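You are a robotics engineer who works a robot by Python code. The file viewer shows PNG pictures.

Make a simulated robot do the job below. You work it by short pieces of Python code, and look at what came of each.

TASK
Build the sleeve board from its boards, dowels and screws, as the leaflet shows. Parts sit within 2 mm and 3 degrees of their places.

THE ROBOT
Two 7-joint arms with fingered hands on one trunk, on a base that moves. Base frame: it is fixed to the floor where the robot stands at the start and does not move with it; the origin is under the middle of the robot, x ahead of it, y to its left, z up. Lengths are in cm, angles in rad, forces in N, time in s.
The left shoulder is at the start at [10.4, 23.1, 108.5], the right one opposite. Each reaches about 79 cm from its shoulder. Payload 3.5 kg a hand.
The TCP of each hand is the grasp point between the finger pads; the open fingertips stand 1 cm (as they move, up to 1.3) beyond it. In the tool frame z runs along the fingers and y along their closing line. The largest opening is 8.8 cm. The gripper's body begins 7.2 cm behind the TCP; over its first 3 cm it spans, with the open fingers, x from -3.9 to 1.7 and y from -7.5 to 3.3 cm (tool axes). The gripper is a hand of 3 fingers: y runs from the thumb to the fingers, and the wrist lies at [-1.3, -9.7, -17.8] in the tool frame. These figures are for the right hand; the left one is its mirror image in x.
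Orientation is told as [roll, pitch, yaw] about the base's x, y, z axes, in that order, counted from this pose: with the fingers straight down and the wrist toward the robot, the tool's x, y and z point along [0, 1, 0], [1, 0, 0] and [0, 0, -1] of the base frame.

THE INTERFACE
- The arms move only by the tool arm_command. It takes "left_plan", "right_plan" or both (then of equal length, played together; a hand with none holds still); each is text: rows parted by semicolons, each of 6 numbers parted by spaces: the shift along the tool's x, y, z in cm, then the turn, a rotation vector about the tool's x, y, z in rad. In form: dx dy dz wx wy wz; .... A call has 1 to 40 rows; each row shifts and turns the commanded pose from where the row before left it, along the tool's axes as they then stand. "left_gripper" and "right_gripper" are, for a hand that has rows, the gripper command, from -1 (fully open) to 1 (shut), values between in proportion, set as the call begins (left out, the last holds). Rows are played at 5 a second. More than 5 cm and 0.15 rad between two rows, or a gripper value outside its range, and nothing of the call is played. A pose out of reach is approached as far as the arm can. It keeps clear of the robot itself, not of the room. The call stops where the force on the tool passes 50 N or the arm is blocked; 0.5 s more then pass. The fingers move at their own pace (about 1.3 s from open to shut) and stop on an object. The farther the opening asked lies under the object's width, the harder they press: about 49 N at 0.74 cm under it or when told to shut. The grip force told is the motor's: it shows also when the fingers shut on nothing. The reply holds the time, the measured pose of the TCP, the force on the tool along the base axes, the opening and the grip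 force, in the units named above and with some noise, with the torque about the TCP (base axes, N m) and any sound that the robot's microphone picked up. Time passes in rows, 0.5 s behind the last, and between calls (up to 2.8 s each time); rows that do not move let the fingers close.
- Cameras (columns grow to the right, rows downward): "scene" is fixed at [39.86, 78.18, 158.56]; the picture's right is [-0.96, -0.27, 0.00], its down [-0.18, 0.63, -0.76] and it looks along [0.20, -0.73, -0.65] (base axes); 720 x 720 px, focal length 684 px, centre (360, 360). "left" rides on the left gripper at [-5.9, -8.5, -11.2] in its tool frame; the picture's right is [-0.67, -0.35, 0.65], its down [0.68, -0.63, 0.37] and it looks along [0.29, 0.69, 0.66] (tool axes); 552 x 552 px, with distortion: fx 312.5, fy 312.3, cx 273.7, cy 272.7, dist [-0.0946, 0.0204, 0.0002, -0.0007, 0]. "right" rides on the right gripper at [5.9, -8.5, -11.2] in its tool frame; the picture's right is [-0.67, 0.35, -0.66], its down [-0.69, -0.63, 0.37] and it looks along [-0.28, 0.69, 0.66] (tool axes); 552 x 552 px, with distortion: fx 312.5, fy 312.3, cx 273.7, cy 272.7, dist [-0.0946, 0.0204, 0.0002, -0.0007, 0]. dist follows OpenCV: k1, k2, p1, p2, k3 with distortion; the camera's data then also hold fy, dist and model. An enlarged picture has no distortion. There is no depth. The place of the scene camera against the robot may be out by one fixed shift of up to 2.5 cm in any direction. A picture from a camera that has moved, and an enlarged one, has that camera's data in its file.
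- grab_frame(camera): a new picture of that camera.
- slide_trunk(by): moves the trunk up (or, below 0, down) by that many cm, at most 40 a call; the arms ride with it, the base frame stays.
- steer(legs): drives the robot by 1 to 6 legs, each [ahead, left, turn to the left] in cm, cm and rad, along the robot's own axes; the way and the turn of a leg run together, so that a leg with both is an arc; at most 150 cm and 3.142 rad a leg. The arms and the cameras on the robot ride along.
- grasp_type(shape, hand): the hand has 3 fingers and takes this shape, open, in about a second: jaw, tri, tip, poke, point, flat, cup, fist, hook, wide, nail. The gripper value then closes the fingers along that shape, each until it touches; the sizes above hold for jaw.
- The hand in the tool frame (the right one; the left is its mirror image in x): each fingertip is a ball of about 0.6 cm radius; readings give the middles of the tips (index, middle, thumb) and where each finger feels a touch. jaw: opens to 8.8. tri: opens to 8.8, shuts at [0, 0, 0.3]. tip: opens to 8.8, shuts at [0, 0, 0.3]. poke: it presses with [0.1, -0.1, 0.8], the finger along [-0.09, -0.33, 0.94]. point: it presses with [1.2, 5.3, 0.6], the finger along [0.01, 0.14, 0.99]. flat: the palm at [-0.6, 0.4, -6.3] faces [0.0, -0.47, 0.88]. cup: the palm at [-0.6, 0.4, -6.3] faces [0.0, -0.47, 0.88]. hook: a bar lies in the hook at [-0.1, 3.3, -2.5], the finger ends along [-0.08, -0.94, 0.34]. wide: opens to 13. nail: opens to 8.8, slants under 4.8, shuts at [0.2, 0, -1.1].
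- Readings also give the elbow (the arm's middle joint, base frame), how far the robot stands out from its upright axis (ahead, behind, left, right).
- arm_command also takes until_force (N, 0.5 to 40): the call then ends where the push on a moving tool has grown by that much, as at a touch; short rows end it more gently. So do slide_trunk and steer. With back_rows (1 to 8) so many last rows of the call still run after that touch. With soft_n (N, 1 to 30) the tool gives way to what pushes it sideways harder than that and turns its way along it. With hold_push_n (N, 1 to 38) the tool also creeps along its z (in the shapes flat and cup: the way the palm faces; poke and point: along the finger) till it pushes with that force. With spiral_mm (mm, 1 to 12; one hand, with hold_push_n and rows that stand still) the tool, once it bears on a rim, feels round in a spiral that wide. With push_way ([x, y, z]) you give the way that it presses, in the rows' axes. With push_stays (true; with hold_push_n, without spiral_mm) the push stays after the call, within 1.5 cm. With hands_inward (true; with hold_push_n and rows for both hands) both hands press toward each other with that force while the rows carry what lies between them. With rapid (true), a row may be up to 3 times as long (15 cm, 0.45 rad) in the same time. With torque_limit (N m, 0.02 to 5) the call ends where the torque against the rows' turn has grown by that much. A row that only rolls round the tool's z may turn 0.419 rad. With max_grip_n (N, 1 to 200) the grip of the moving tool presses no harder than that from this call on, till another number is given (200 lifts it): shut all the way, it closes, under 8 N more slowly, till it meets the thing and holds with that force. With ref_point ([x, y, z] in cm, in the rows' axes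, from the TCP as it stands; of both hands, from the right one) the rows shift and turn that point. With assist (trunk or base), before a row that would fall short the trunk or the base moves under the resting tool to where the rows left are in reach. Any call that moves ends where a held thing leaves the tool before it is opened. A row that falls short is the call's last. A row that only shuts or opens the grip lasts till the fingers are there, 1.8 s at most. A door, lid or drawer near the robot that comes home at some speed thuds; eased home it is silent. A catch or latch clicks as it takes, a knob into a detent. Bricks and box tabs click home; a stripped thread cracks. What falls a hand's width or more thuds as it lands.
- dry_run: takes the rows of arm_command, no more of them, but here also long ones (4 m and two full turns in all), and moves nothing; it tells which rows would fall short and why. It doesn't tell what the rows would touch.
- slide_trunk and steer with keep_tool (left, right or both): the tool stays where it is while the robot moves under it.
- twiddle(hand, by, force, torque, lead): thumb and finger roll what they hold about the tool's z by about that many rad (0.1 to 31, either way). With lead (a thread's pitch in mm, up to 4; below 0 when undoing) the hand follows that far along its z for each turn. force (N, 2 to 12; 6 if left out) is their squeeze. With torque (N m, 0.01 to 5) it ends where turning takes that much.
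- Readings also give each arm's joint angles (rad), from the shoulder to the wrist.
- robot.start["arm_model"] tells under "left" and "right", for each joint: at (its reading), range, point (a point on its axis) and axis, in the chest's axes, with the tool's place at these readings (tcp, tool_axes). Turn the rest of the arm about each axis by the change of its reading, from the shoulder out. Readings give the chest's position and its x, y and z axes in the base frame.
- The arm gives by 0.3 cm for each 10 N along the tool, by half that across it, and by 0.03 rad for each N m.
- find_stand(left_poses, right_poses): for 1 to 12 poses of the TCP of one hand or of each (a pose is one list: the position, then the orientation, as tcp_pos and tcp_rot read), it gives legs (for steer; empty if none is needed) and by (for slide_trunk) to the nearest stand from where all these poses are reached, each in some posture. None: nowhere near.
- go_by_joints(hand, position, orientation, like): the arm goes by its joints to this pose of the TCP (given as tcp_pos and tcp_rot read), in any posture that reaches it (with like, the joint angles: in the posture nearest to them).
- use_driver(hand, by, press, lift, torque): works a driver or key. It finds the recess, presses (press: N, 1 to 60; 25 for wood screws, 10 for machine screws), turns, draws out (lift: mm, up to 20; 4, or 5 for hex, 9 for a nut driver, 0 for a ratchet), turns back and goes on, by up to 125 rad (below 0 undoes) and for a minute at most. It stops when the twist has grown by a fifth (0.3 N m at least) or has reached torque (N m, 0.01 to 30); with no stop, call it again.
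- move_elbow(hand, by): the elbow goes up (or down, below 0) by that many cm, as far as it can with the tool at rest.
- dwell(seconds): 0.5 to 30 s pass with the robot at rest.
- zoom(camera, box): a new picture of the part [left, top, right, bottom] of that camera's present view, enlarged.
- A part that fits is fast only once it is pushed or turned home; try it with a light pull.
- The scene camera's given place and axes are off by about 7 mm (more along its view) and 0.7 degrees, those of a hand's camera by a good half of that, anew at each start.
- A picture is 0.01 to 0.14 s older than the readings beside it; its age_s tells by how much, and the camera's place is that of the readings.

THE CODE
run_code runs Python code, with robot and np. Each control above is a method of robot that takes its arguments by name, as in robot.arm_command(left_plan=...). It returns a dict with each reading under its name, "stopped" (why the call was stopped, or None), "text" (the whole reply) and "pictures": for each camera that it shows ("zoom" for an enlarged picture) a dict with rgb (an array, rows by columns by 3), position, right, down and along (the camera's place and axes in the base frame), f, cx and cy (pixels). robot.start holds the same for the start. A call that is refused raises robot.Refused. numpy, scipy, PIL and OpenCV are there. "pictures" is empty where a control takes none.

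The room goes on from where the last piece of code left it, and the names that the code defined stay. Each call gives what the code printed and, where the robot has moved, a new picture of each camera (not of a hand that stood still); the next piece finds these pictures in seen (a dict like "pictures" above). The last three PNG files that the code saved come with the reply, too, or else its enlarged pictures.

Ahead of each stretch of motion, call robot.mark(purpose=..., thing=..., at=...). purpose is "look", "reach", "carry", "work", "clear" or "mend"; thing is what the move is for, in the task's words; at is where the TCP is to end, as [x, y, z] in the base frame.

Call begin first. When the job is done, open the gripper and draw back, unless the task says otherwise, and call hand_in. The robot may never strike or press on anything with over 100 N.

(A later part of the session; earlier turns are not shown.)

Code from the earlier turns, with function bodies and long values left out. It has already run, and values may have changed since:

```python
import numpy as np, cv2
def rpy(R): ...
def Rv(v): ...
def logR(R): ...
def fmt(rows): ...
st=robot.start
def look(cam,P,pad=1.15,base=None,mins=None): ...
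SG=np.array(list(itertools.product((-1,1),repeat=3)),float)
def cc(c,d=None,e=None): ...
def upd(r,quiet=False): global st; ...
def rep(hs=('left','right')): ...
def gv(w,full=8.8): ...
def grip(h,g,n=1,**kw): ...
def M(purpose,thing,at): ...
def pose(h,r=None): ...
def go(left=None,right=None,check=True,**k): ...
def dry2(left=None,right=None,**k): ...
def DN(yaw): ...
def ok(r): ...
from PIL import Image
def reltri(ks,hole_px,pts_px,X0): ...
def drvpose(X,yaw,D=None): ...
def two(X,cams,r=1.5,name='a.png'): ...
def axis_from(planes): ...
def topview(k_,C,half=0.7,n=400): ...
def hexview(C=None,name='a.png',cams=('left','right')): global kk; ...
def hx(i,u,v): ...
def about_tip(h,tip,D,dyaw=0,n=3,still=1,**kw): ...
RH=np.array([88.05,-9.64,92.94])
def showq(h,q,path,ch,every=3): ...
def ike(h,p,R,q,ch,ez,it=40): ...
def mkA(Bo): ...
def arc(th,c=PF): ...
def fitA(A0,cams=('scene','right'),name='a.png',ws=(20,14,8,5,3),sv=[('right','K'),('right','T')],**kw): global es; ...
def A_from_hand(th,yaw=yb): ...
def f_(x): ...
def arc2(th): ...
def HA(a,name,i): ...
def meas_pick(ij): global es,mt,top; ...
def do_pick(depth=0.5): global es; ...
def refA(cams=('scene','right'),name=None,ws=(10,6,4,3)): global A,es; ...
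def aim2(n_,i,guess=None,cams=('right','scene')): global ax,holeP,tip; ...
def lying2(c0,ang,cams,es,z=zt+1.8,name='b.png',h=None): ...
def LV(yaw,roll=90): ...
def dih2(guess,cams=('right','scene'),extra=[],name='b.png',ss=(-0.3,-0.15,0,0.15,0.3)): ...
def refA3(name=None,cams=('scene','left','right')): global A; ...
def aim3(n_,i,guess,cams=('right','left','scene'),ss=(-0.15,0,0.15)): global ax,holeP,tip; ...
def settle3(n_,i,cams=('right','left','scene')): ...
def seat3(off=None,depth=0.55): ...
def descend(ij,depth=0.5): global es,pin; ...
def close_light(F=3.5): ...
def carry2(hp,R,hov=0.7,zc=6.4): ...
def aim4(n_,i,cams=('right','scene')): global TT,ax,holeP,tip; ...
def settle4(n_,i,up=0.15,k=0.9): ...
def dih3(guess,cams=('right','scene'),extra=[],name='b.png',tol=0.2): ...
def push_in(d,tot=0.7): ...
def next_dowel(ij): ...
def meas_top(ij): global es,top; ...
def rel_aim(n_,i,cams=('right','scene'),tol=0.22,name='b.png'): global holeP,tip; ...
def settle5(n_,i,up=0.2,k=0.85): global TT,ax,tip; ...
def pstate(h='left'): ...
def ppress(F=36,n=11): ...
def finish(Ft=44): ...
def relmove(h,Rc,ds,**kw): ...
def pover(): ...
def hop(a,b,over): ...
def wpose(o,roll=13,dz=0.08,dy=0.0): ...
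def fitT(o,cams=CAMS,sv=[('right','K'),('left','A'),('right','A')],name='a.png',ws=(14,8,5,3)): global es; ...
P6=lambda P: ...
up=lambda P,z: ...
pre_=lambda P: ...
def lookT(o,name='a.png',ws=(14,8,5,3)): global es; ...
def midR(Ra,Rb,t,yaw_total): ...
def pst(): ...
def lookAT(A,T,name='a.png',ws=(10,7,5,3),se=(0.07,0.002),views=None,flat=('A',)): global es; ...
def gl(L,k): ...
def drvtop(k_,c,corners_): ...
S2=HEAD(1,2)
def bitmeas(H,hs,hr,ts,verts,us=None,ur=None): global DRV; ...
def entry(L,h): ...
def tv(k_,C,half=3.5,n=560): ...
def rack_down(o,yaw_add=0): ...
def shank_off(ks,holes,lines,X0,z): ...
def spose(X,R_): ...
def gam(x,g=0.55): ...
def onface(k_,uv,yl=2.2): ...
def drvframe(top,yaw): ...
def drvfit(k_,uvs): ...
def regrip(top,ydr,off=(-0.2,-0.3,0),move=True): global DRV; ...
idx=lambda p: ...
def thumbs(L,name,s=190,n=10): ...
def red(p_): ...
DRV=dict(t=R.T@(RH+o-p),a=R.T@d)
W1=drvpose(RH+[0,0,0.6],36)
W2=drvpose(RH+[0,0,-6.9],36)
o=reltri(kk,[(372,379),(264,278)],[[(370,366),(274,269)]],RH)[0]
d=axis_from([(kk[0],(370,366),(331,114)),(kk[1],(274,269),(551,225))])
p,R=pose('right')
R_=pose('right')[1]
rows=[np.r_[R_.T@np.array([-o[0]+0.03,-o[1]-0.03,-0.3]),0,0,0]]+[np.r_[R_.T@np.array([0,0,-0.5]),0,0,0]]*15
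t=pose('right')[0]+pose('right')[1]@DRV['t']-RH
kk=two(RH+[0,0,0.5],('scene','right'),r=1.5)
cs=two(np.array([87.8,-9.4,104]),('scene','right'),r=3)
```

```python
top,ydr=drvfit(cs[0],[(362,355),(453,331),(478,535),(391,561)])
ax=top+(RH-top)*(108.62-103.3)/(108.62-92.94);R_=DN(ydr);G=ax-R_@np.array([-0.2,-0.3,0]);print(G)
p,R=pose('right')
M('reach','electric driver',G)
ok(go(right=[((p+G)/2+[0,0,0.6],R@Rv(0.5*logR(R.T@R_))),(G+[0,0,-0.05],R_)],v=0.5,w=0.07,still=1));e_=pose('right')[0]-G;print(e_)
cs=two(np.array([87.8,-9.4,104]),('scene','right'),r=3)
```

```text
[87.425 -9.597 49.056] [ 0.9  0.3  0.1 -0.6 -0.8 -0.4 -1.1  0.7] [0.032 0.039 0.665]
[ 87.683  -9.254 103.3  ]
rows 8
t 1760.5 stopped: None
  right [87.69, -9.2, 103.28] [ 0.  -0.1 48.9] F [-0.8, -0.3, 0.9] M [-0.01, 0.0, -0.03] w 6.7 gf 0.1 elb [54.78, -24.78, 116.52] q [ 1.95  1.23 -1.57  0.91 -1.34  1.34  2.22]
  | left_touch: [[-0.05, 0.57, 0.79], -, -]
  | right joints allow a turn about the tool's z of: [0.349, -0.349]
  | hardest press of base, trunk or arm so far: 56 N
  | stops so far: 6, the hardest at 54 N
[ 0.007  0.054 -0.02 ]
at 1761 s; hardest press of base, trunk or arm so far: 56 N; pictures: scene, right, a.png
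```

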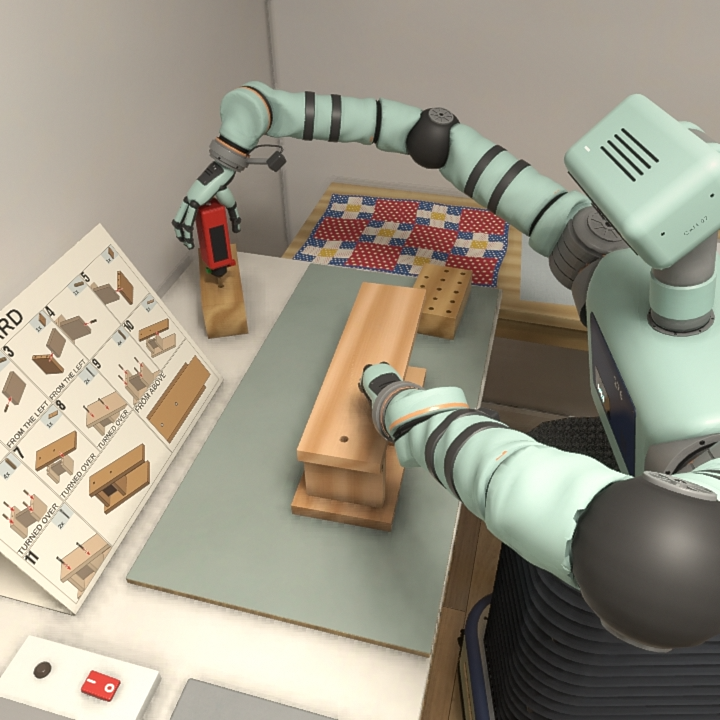

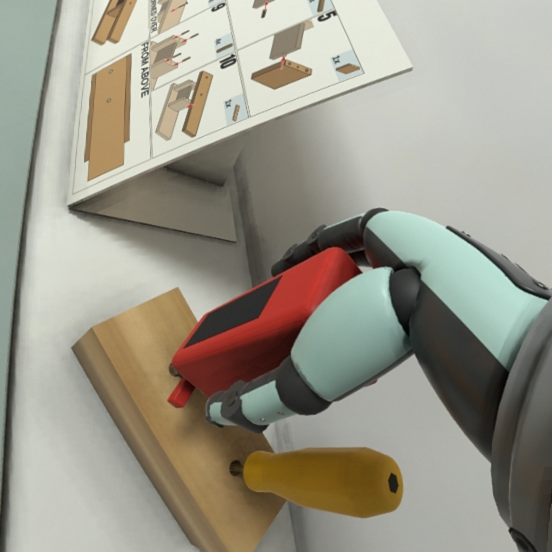

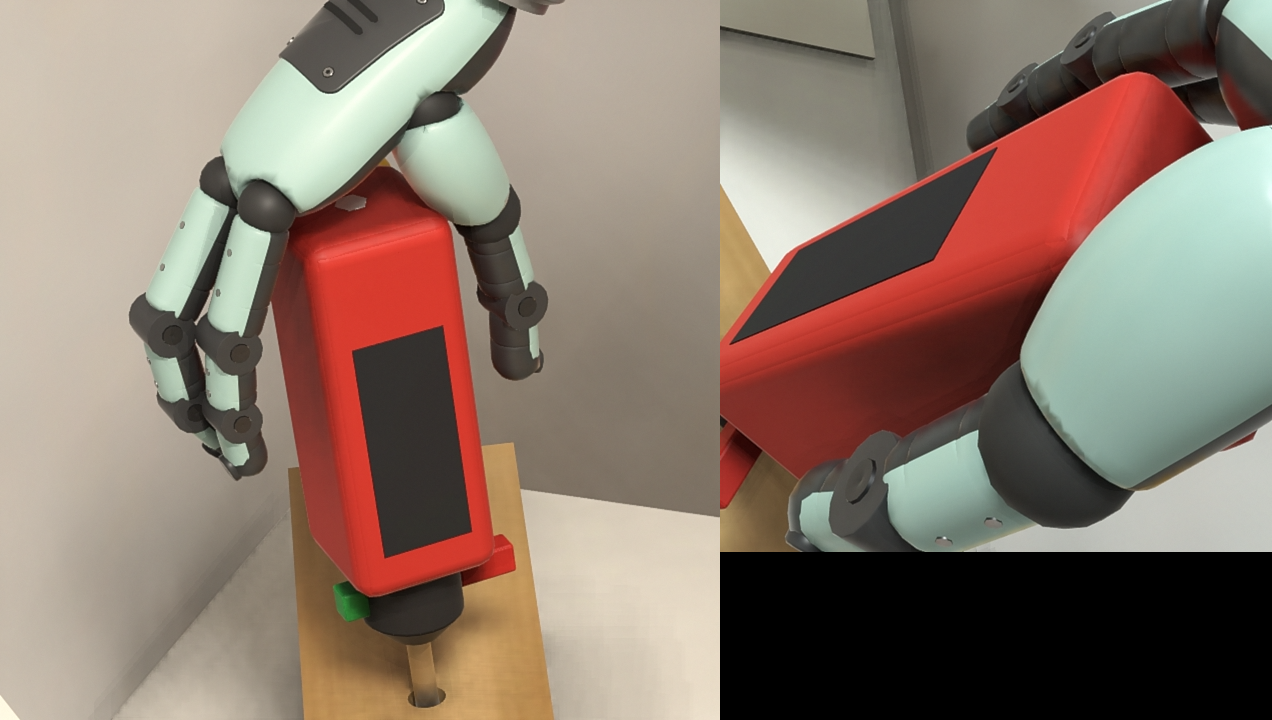

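```python
top,ydr=drvfit(cs[0],[(352,351),(443,326),(472,532),(385,558)])
ax=top+(RH-top)*(108.62-103.3)/(108.62-92.94);G=ax-DN(ydr)@np.array([-0.2,-0.3,0]);e_=pose('right')[0]-G;print(e_, pose('right')[1].T@e_)
regrip(top,ydr,move=abs((pose('right')[1].T@e_)[0])>0.3)
```

```text
[87.812 -9.725 48.35 ] [ 0.4 -0.2  0.1 -0.4  0.1 -0.3 -0.7  1.1] [0.032 0.039 0.676]
[-0.253  0.139 -0.02 ] [ 0.282 -0.061  0.02 ]
[-0.253  0.139 -0.02 ]
t 1762.8 stopped: None
  right [87.71, -9.2, 103.29] [-0.1  0.  48.9] F [-0.7, 0.2, 0.0] M [0.04, 0.03, 0.06] w 3.42 gf 18.5 elb [54.74, -24.43, 116.75] q [ 1.95  1.23 -1.57  0.91 -1.34  1.34  2.22]
  | left_touch: [[-0.19, 0.58, 0.85], -, -]
  | right_touch: [[0.47, 1.87, 0.27], [-0.86, 1.88, 0.23], [0.05, -2.28, 0.27]]
  | right joints allow a turn about the tool's z of: [0.349, -0.349]
  | hardest press of base, trunk or arm so far: 56 N
  | stops so far: 6, the hardest at 54 N
  tips [[0.38, 2.25, 0.27], [-0.9, 2.22, 0.33], [-0.02, -2.62, 0.32]]
{'t': array([-0.562, -0.018, 16.768]), 'a': array([-0.006,  0.014,  1.   ])}
at 1763 s; hardest press of base, trunk or arm so far: 56 N; pictures: scene, right
```

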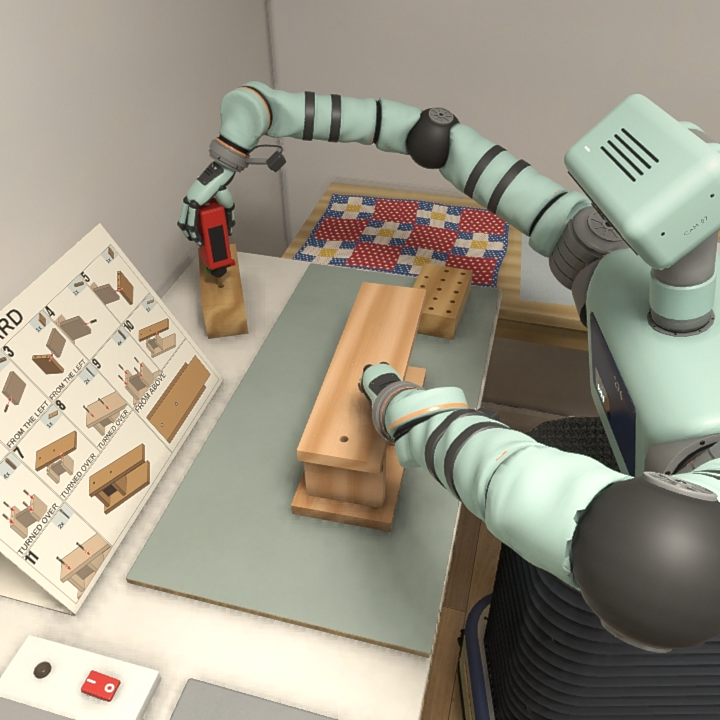

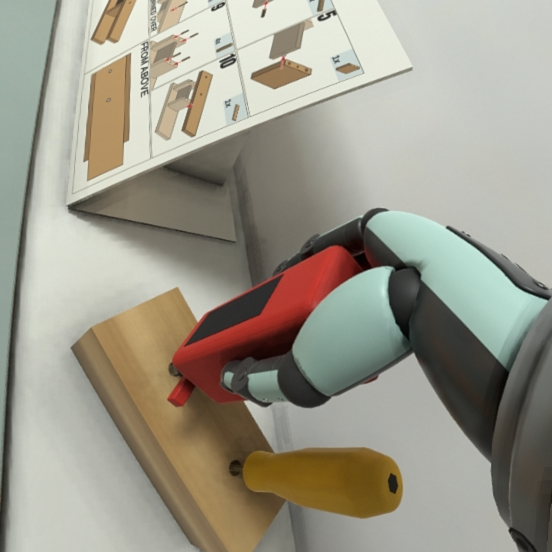

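```python
DRV=dict(t=np.array([-0.55,-0.4,16.7]),a=np.array([-0.006,-0.005,1.]));DRV['a']/=np.linalg.norm(DRV['a'])
p,R=pose('right')
W=[(p+[0,0,8.2],R,1.5),(p+[-4,-1,10.5],R,3),drvpose([68,-14.5,96.5],85),drvpose(S2+[1.5,-0.3,3.0],105)+(3,),drvpose(S2+[0,0,1.1],105)+(1.2,)]
t=dry2(right=W);print(t[:200])
if t.startswith('every'):
    M('carry','electric driver',W[-1][0])
    ok(go(right=W,still=1));print(st['right_fingertips'],st['left_contact_force'])
    hexview(S2+[0,0,0.4],cams=('left','right'))
    Image.fromarray(topview(kk[1],S2,0.8,400)).save('b.png')
```

```text
every row is in reach
right fingertips at the last pose, as now bent (base frame): [[53.5, -12.0, 110.3], [54.7, -11.6, 110.2], [55.1, -16.5, 110.2]]
rows 22
t 1767.4 stopped: None
  right [54.3, -13.94, 110.46] [  0.5  -0.4 105.1] F [0.2, 0.1, -3.2] M [-0.01, 0.03, 0.01] w 3.31 gf 17.8 elb [37.33, -39.45, 117.14] q [ 2.17  2.   -1.43  1.96 -1.18  1.93  1.56]
  | left_touch: [[-0.07, 0.65, 0.74], -, -]
  | right_touch: [[0.45, 1.91, 0.35], [-0.93, 1.94, 0.32], [-0.11, -2.32, 0.35]]
  | right joints allow a turn about the tool's z of: [1.222, -1.571]
  | hardest press of base, trunk or arm so far: 56 N
  | stops so far: 6, the hardest at 54 N
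[[0.38, 2.25, 0.27], [-0.9, 2.22, 0.33], [-0.06, -2.62, 0.3]] [-1.2, 4.2, 32.8]
at 1767 s; hardest press of base, trunk or arm so far: 56 N; pictures: scene, right, a.png, b.png
```

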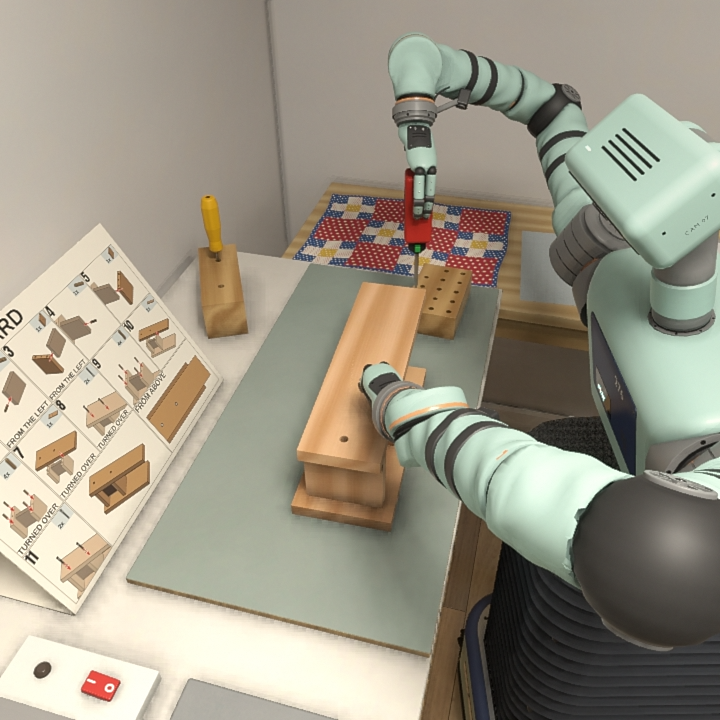

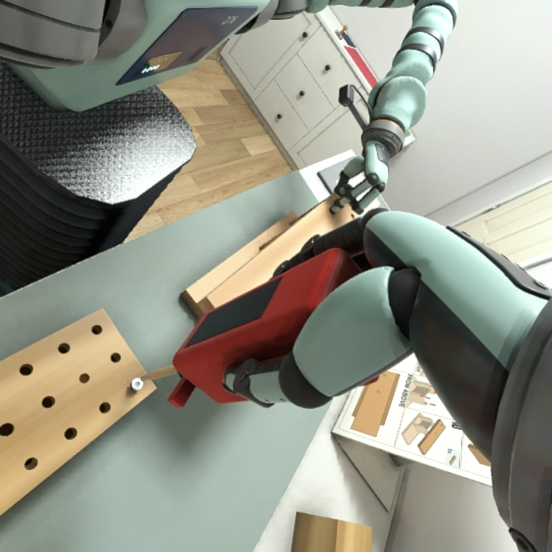

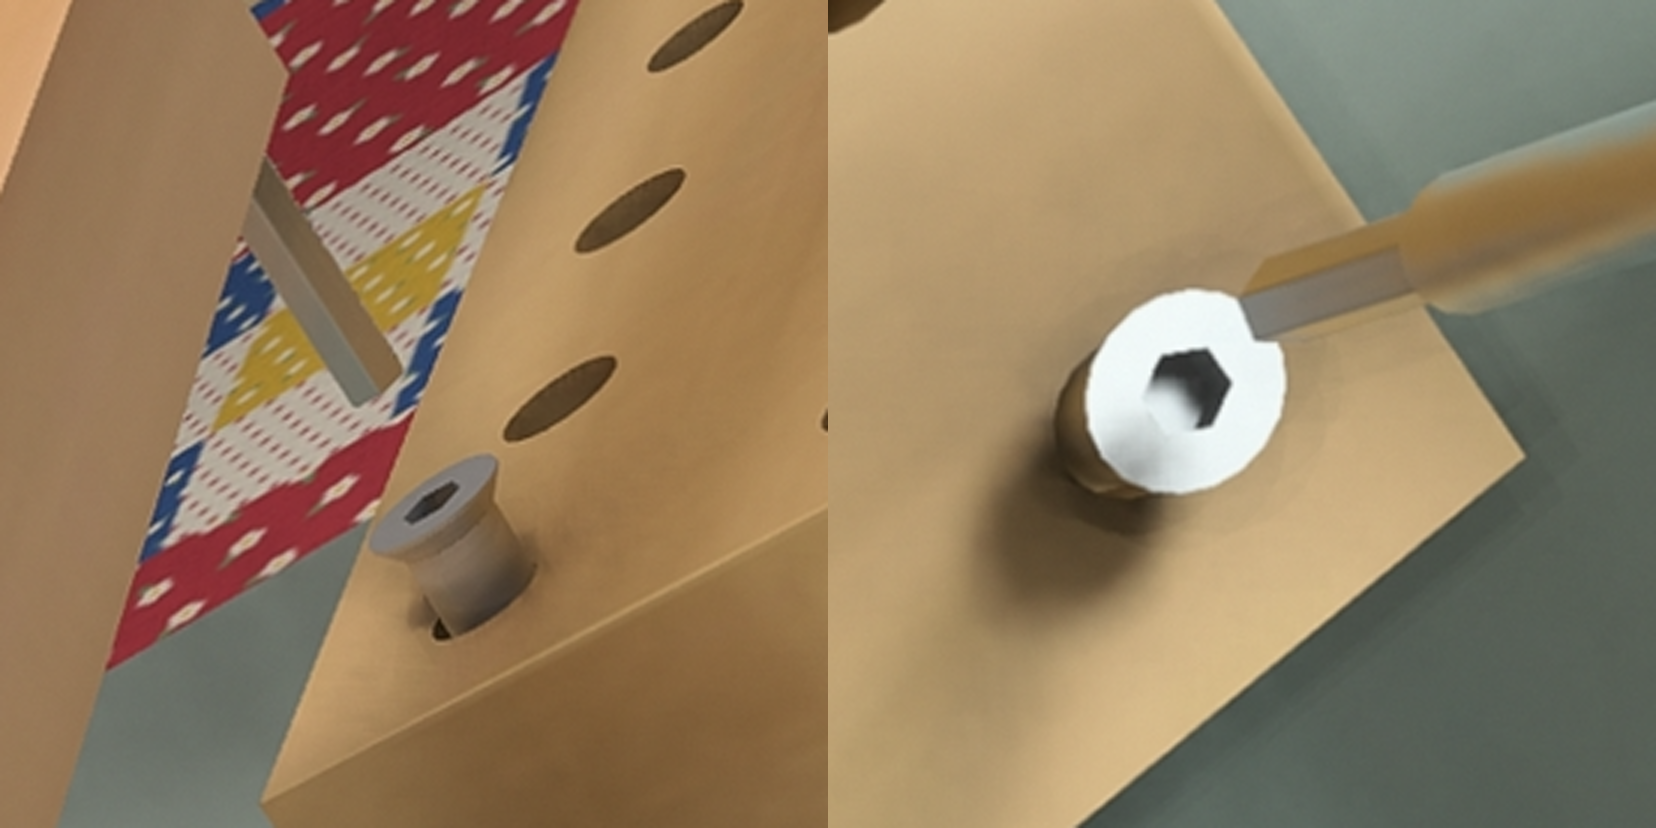

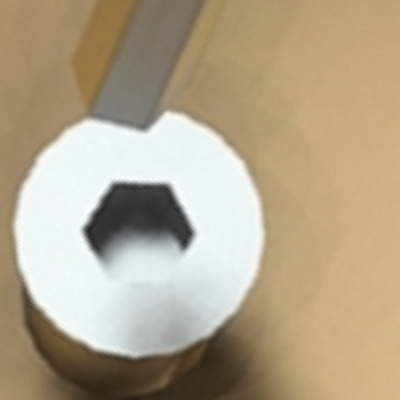

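```python
o,ang,D_=bitmeas(S2,(433,502),(1187,390),(378,386),[(1267,260),(1239,297),(1255,338),(1298,343)],us=(254,197),ur=(1655,180));print(ang)
ks=cc(look('scene',S2+[0,0,7]+SG*5,1.0));Image.fromarray(ks['rgb']).save('a.png')
```

```text
[-0.182  0.237  1.106] [0.002, 0.002]
radii [0.222 0.218 0.213 0.222] angles [ 164.3 -136.8  -75.5  -15.7] [44.3 43.2 44.5 44.3]
axis [-0.022 -0.006 -1.   ] lean [-1.3 -0.3] cond [1.32 0.52]
{'t': array([-0.57 , -0.175, 16.677]), 'a': array([ 0.014, -0.007,  1.   ])}
-15.912487080353442
at 1767 s; hardest press of base, trunk or arm so far: 56 N; pictures: a.png
```

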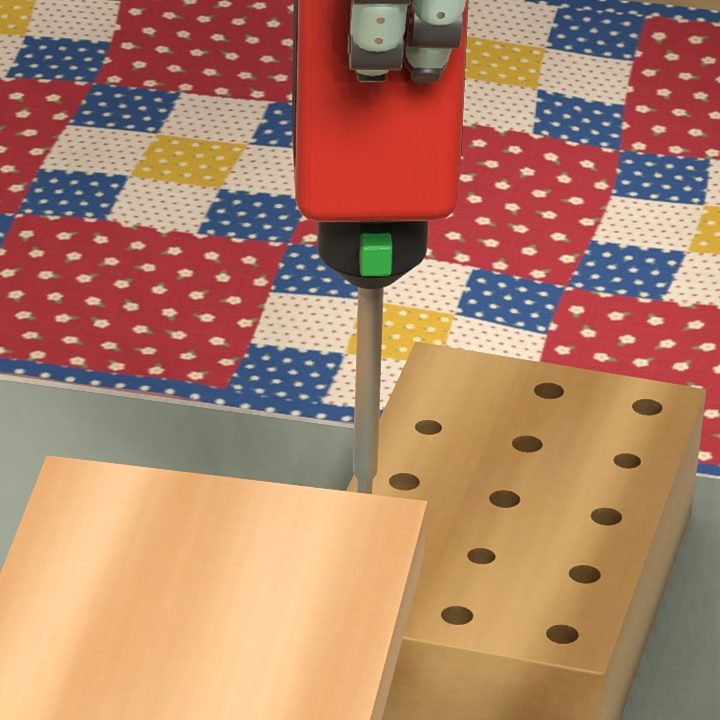

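```python
d=axis_from([(ks,(365.5,478),(370.5,290)),(kk[1],hx(1,1282.5,301.5),hx(1,1655,180))]);p,R=pose('right');DRV=dict(t=D_['t'],a=R.T@d);print(DRV)
yw=np.degrees(st['right_tcp_rot'][2])+14.3
g=drvpose(S2+[0,0,0.22],yw)
M('reach','screw',g[0])
ok(go(right=[g],v=0.4,w=0.08,still=1));hexview(S2+[0,0,0.1],cams=('left','right'))
```

```text
axis [-0.023 -0.008 -1.   ] lean [-1.3 -0.5] cond [1.35 0.41]
{'t': array([-0.57 , -0.175, 16.677]), 'a': array([ 0.016, -0.009,  1.   ])}
rows 7
t 1769.3 stopped: None
  right [54.3, -14.56, 109.54] [ -0.6  -0.7 119.3] F [-0.3, -0.6, -2.8] M [-0.01, 0.01, 0.05] w 3.31 gf 18.5 elb [38.54, -38.77, 117.37] q [ 2.13  1.96 -1.44  1.92 -1.2   2.06  1.24]
  | left_touch: [[-0.12, 0.57, 0.83], -, -]
  | right_touch: [[0.39, 1.91, 0.29], [-0.87, 1.88, 0.26], [-0.13, -2.3, 0.35]]
  | right joints allow a turn about the tool's z of: [1.396, -1.571]
  | hardest press of base, trunk or arm so far: 56 N
  | stops so far: 6, the hardest at 54 N
at 1769 s; hardest press of base, trunk or arm so far: 56 N; pictures: scene, right, a.png
```

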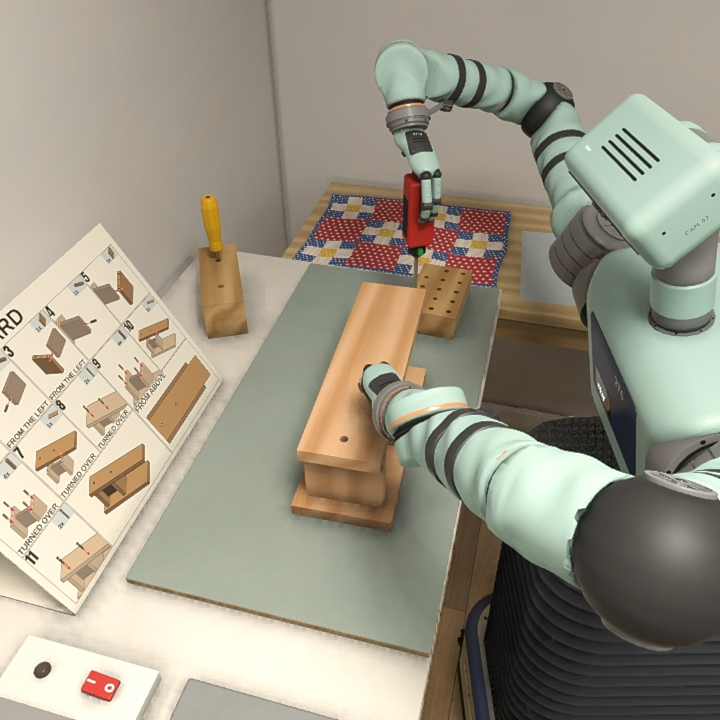

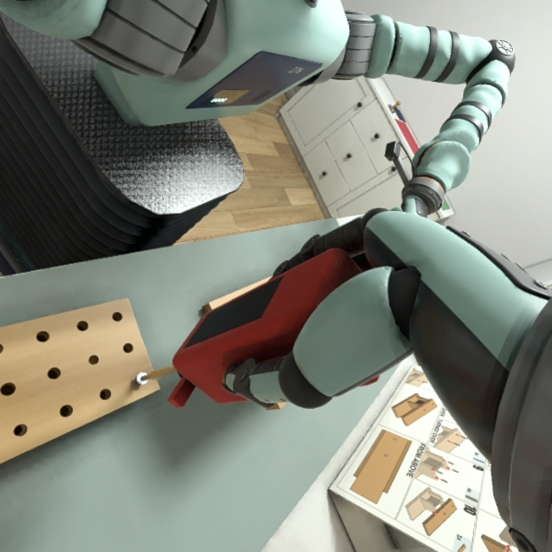

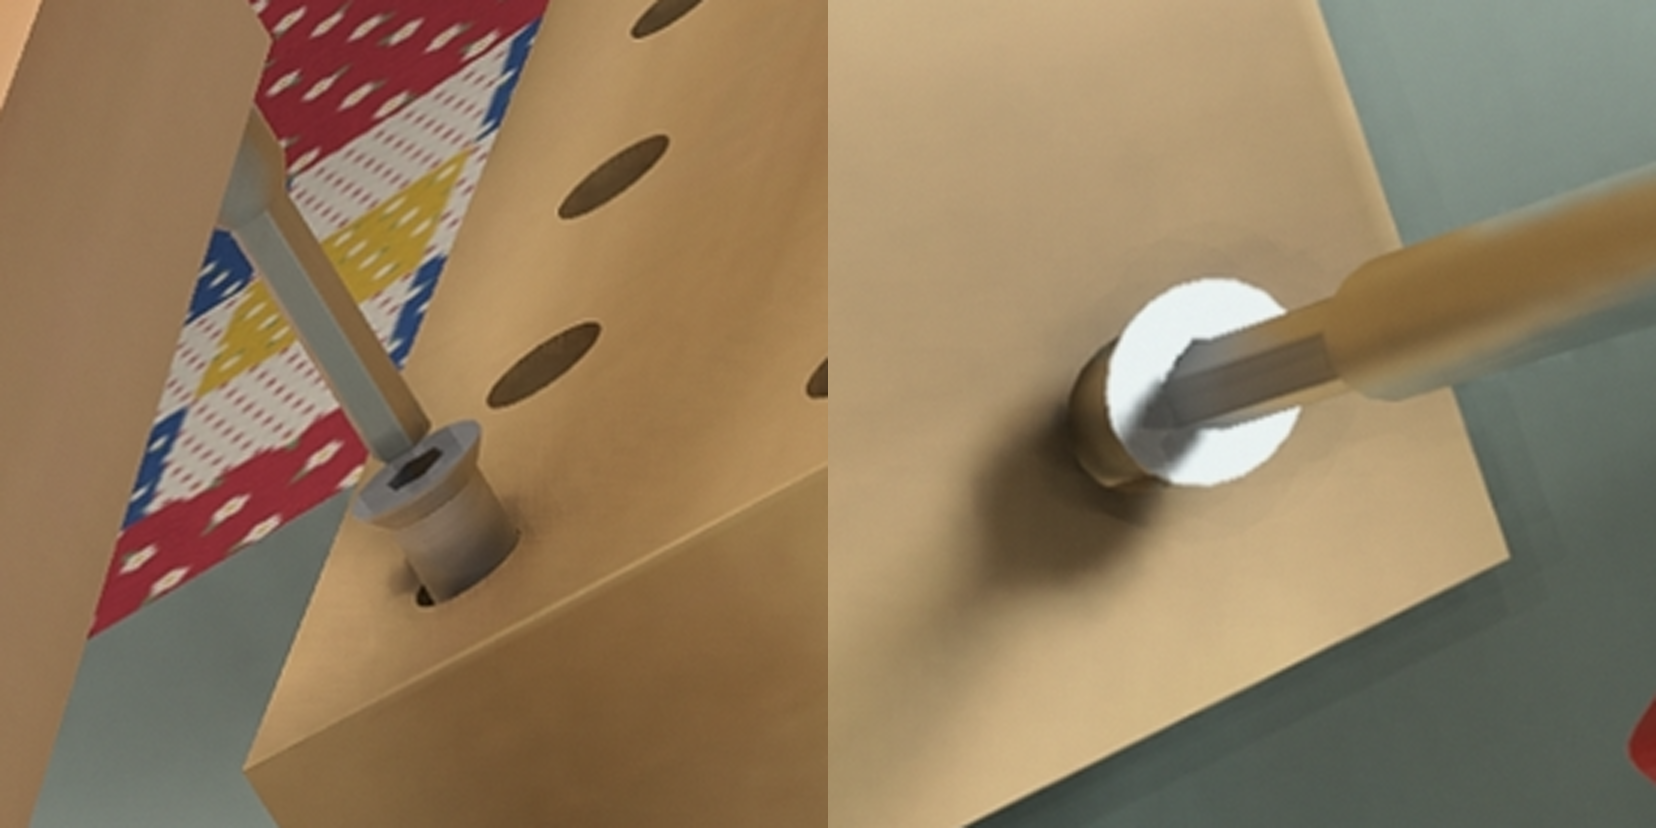

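```python
o,ang,D_=bitmeas(S2,(416,468),(1207,382),(405,443),[(1198,340),(1166,377),(1177,420),(1221,429)]);print(ang)
```

```text
[ 0.002 -0.07   0.193] [0.003, 0.003]
radii [0.227 0.222 0.224 0.227] angles [ 173.1 -125.9  -67.2   -6.9] [53.1 54.1 52.8 53.1]
{'t': array([-0.541, -0.194, 16.681]), 'a': array([ 0.016, -0.009,  1.   ])}
-6.711504439817452
at 1769 s; hardest press of base, trunk or arm so far: 56 N; pictures: none, as the robot has not moved
```

```python
DRV['t']=D_['t']
about_tip('right',S2+o,[0.0,0.06,-0.06],dyaw=3.5,n=2,still=1);hexview(S2+[0,0,0.1],cams=('left','right'))
```

```text
at 1770 s; hardest press of base, trunk or arm so far: 56 N; pictures: scene, right, a.png
```

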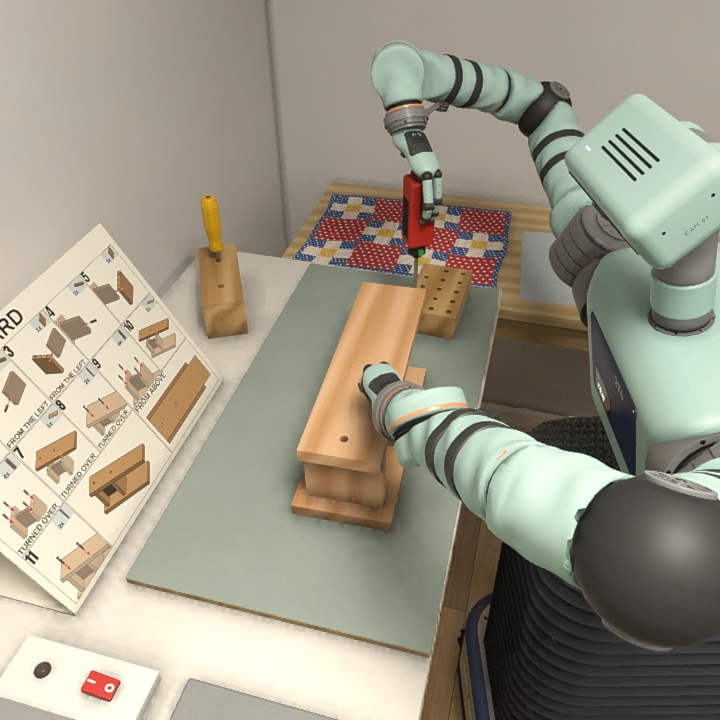

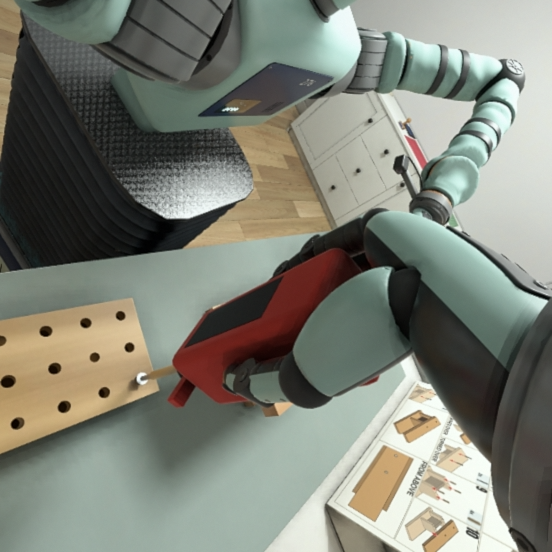

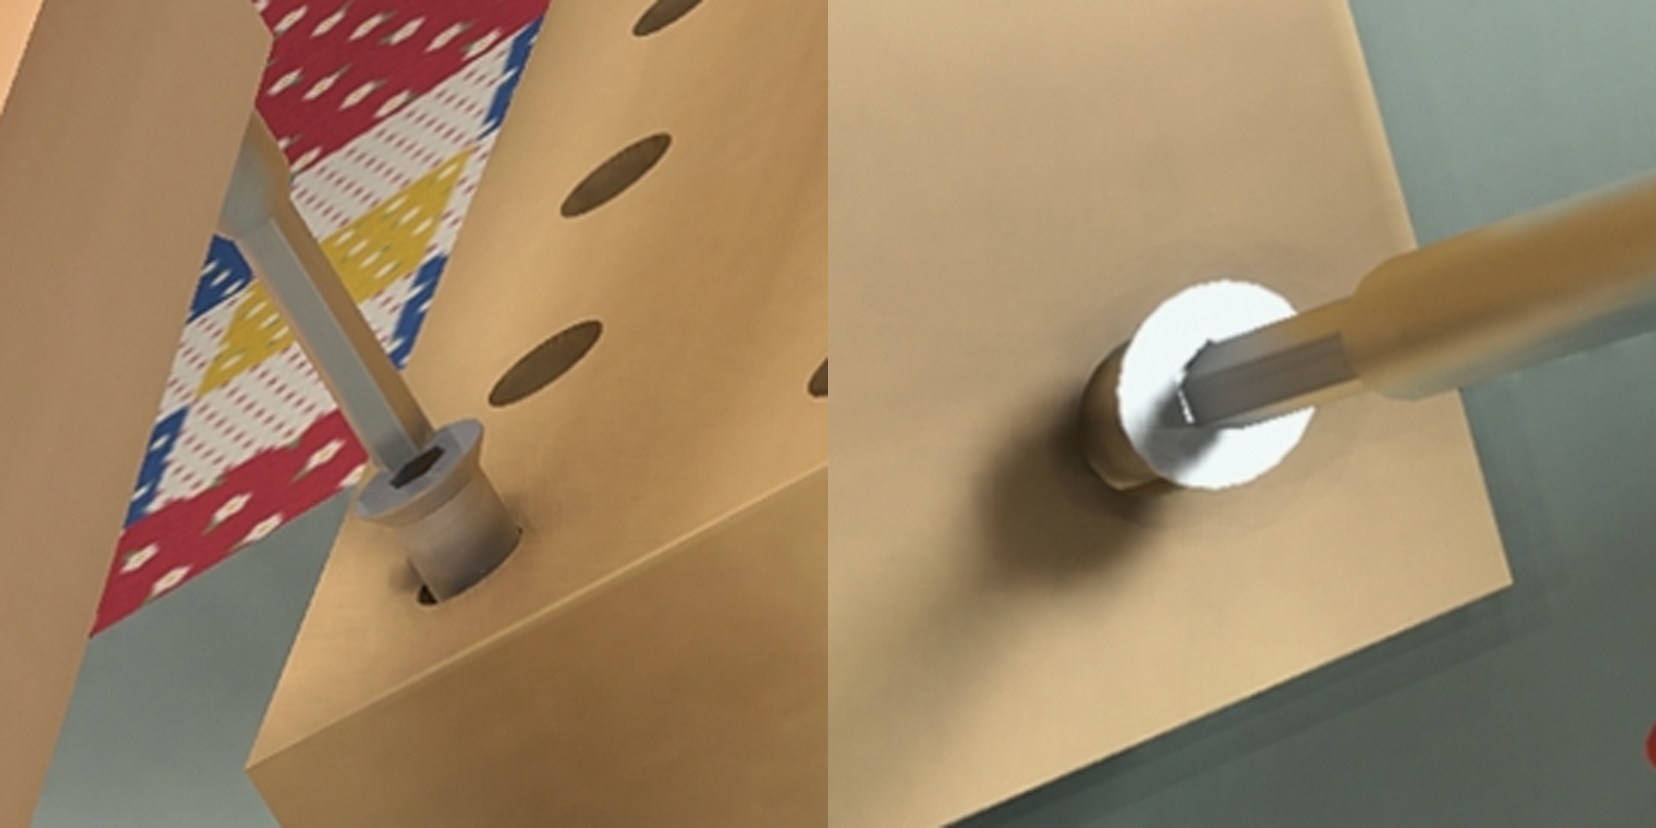

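```python
o,ang,D_=bitmeas(S2,(420,467),(1219,384),(410,449),[(1215,341),(1184,378),(1196,421),(1239,428)]);print(ang)
DRV['t']=D_['t']
if np.linalg.norm(o[:2])<0.06:
    M('work','screw',pose('right')[0]-[0,0,0.5])
    R_=pose('right')[1];rows=[np.r_[R_.T@np.array([-o[0]*0.5,-o[1]*0.5,-0.05]),0,0,0]]+[np.r_[R_.T@np.array([0,0,-0.09]),0,0,0]]*8
    r=ok(upd(robot.arm_command(right_plan=fmt(rows),until_force=3.5),True));rep(('right',));print(pose('right')[0]+pose('right')[1]@DRV['t']-S2)
    hexview(S2+[0,0,0.1],cams=('left','right'))
```

```text
[ 0.008 -0.027  0.156] [0.005, 0.005]
radii [0.223 0.218 0.222 0.223] angles [ 177.3 -121.5  -61.6   -2.7] [57.3 58.5 58.4 57.3]
{'t': array([-0.622, -0.206, 16.699]), 'a': array([ 0.016, -0.009,  1.   ])}
-2.1400129450206253
t 1772.2 stopped: stopped in row 7 (right hand): the force on the tool changed by as much as was asked; the commanded pose now lies on the row's line, as far along as the tool got
  right [54.48, -14.56, 109.45] [ -0.6  -0.7 122.6] F [0.5, 0.2, -3.5] M [-0.02, 0.02, 0.01] w 3.32 gf 18.1 elb [38.55, -38.67, 117.55] q [ 2.12  1.94 -1.43  1.91 -1.21  2.1   1.18]
  | left_touch: [[-0.03, 0.6, 0.75], -, -]
  | right_touch: [[0.46, 1.91, 0.3], [-0.85, 1.94, 0.27], [0.01, -2.27, 0.28]]
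  | right joints allow a turn about the tool's z of: [1.396, -0.873]
  | hardest press of base, trunk or arm so far: 56 N
  | stops so far: 6, the hardest at 54 N
  | stopped in row 7 (right hand): the force on the tool changed by as much as was asked; the commanded pose now lies on the row's line, as far along as the tool got
[ 0.258 -0.007  0.086]
at 1772 s; hardest press of base, trunk or arm so far: 56 N; pictures: scene, a.png
```

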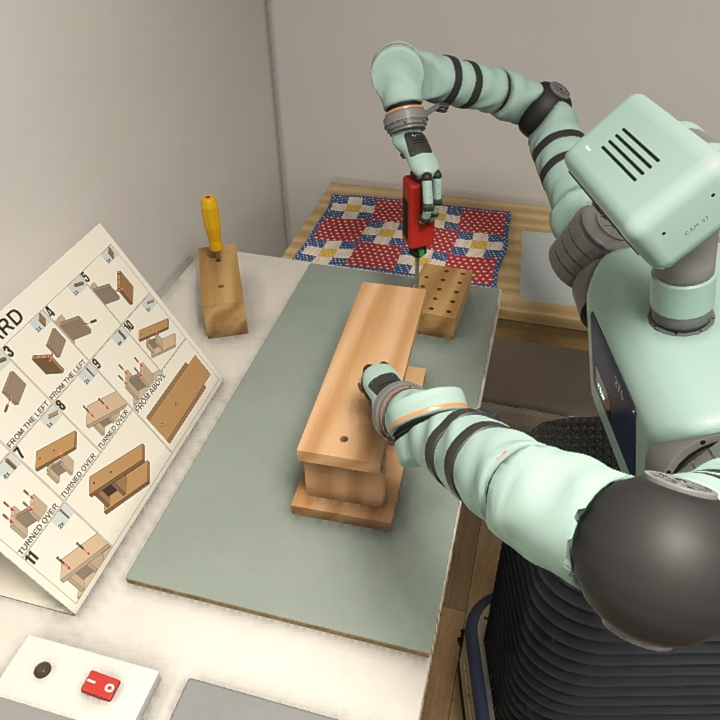

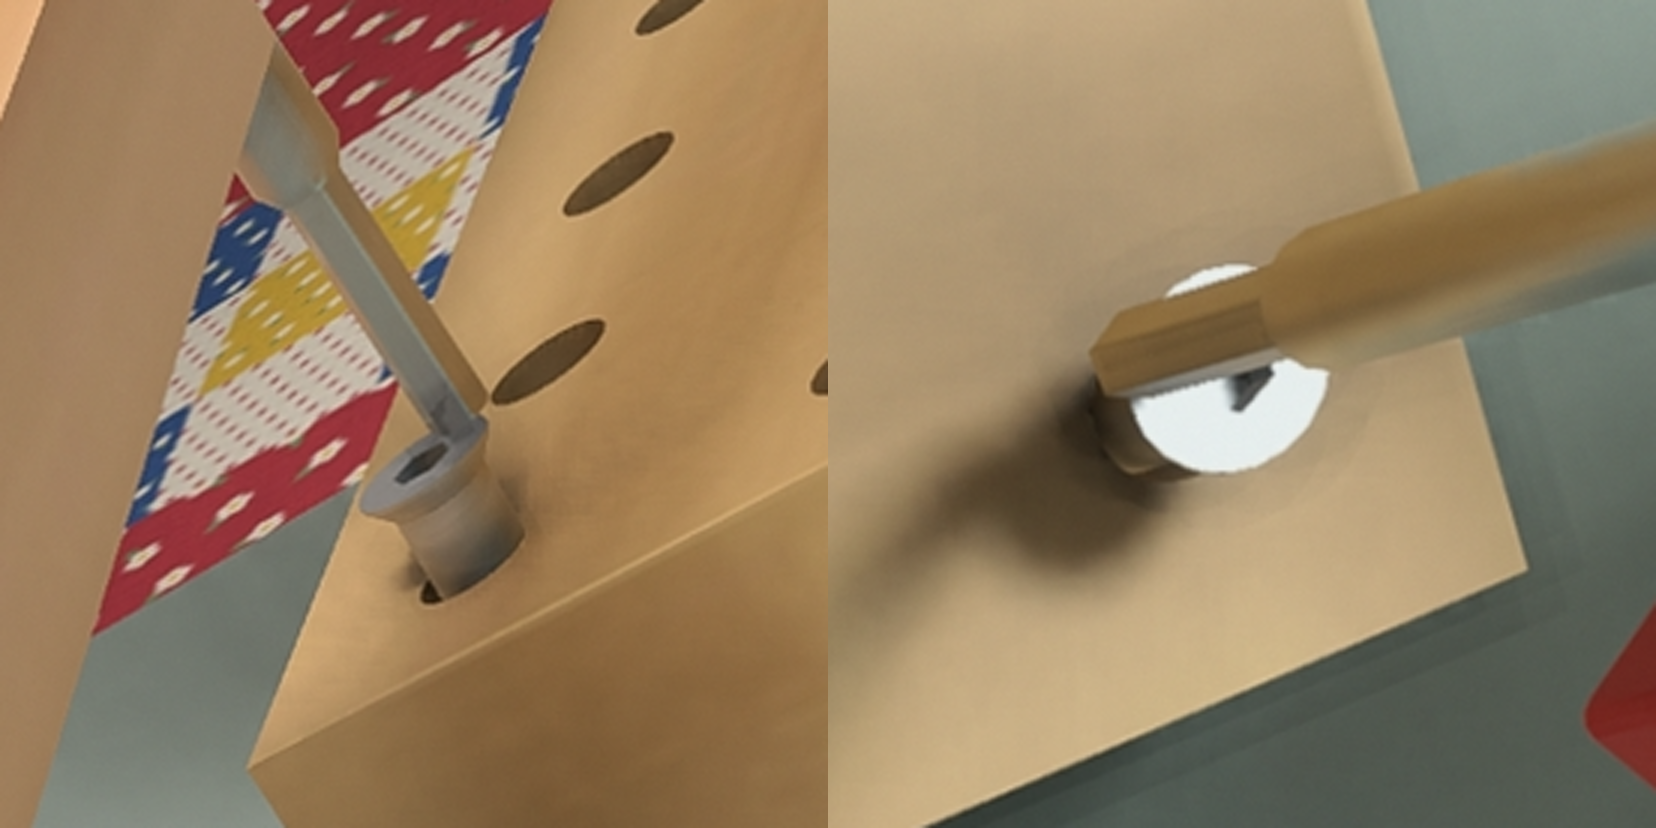

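```python
o,ang,D_=bitmeas(S2,(422,465),(1228,368),(462,417),[(1121,311),(1090,350),(1103,394),(1148,398)]);print(ang)
ks=cc(look('scene',S2+[0,0,7]+SG*5,1.0));Image.fromarray(np.hstack([ks['rgb'],topview(kk[1],S2,0.9,720)])).save('a.png');print(st['right_fingertips'])
```

```text
[-0.251 -0.414  0.019] [0.004, 0.004]
radii [0.224 0.219 0.231 0.224] angles [ 179.2 -118.7  -59.    -0.8] [59.2  1.3  1.  59.2]
{'t': array([ 0.027, -0.275, 16.759]), 'a': array([ 0.016, -0.009,  1.   ])}
0.1584403586963616
[[0.55, 2.2, 0.27], [-0.9, 2.22, 0.33], [0.02, -2.59, 0.24]]
at 1772 s; hardest press of base, trunk or arm so far: 56 N; pictures: a.png
```

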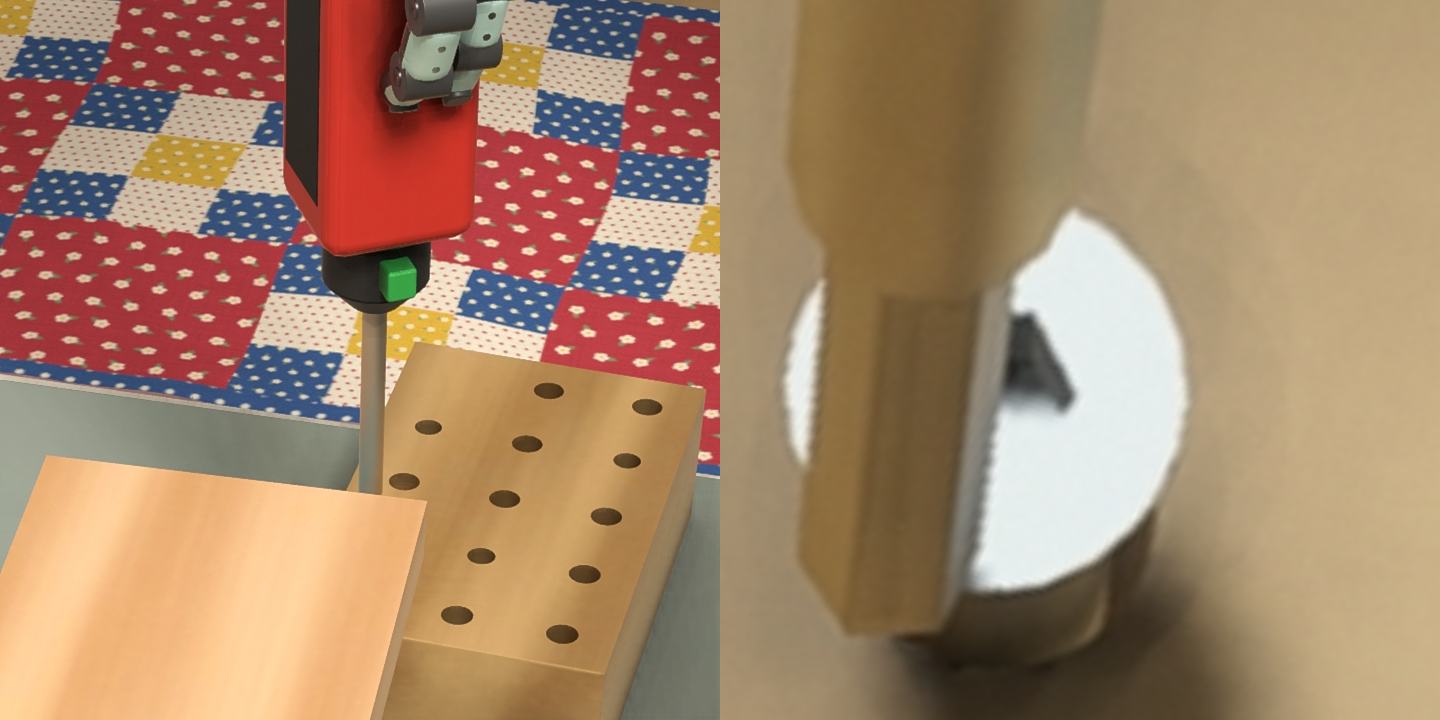

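```python
DRV['t']=D_['t'];DRV['a']=np.array([0.05,-0.012,1.]);DRV['a']/=np.linalg.norm(DRV['a'])
M('mend','screw',pose('right')[0]+[0.25,0.41,0.15])
R_=pose('right')[1];rows=[np.r_[R_.T@np.array([0,0,0.2]),0,0,0],np.r_[R_.T@np.array([0.11,0.19,0]),0,0,0],np.r_[R_.T@np.array([0.11,0.19,-0.05]),0,0,0],np.zeros(6)]
r=ok(upd(robot.arm_command(right_plan=fmt(rows)),True));hexview(S2+[0,0,0.1],cams=('left','right'))
```

```text
at 1773 s; hardest press of base, trunk or arm so far: 56 N; pictures: scene, right, a.png
```

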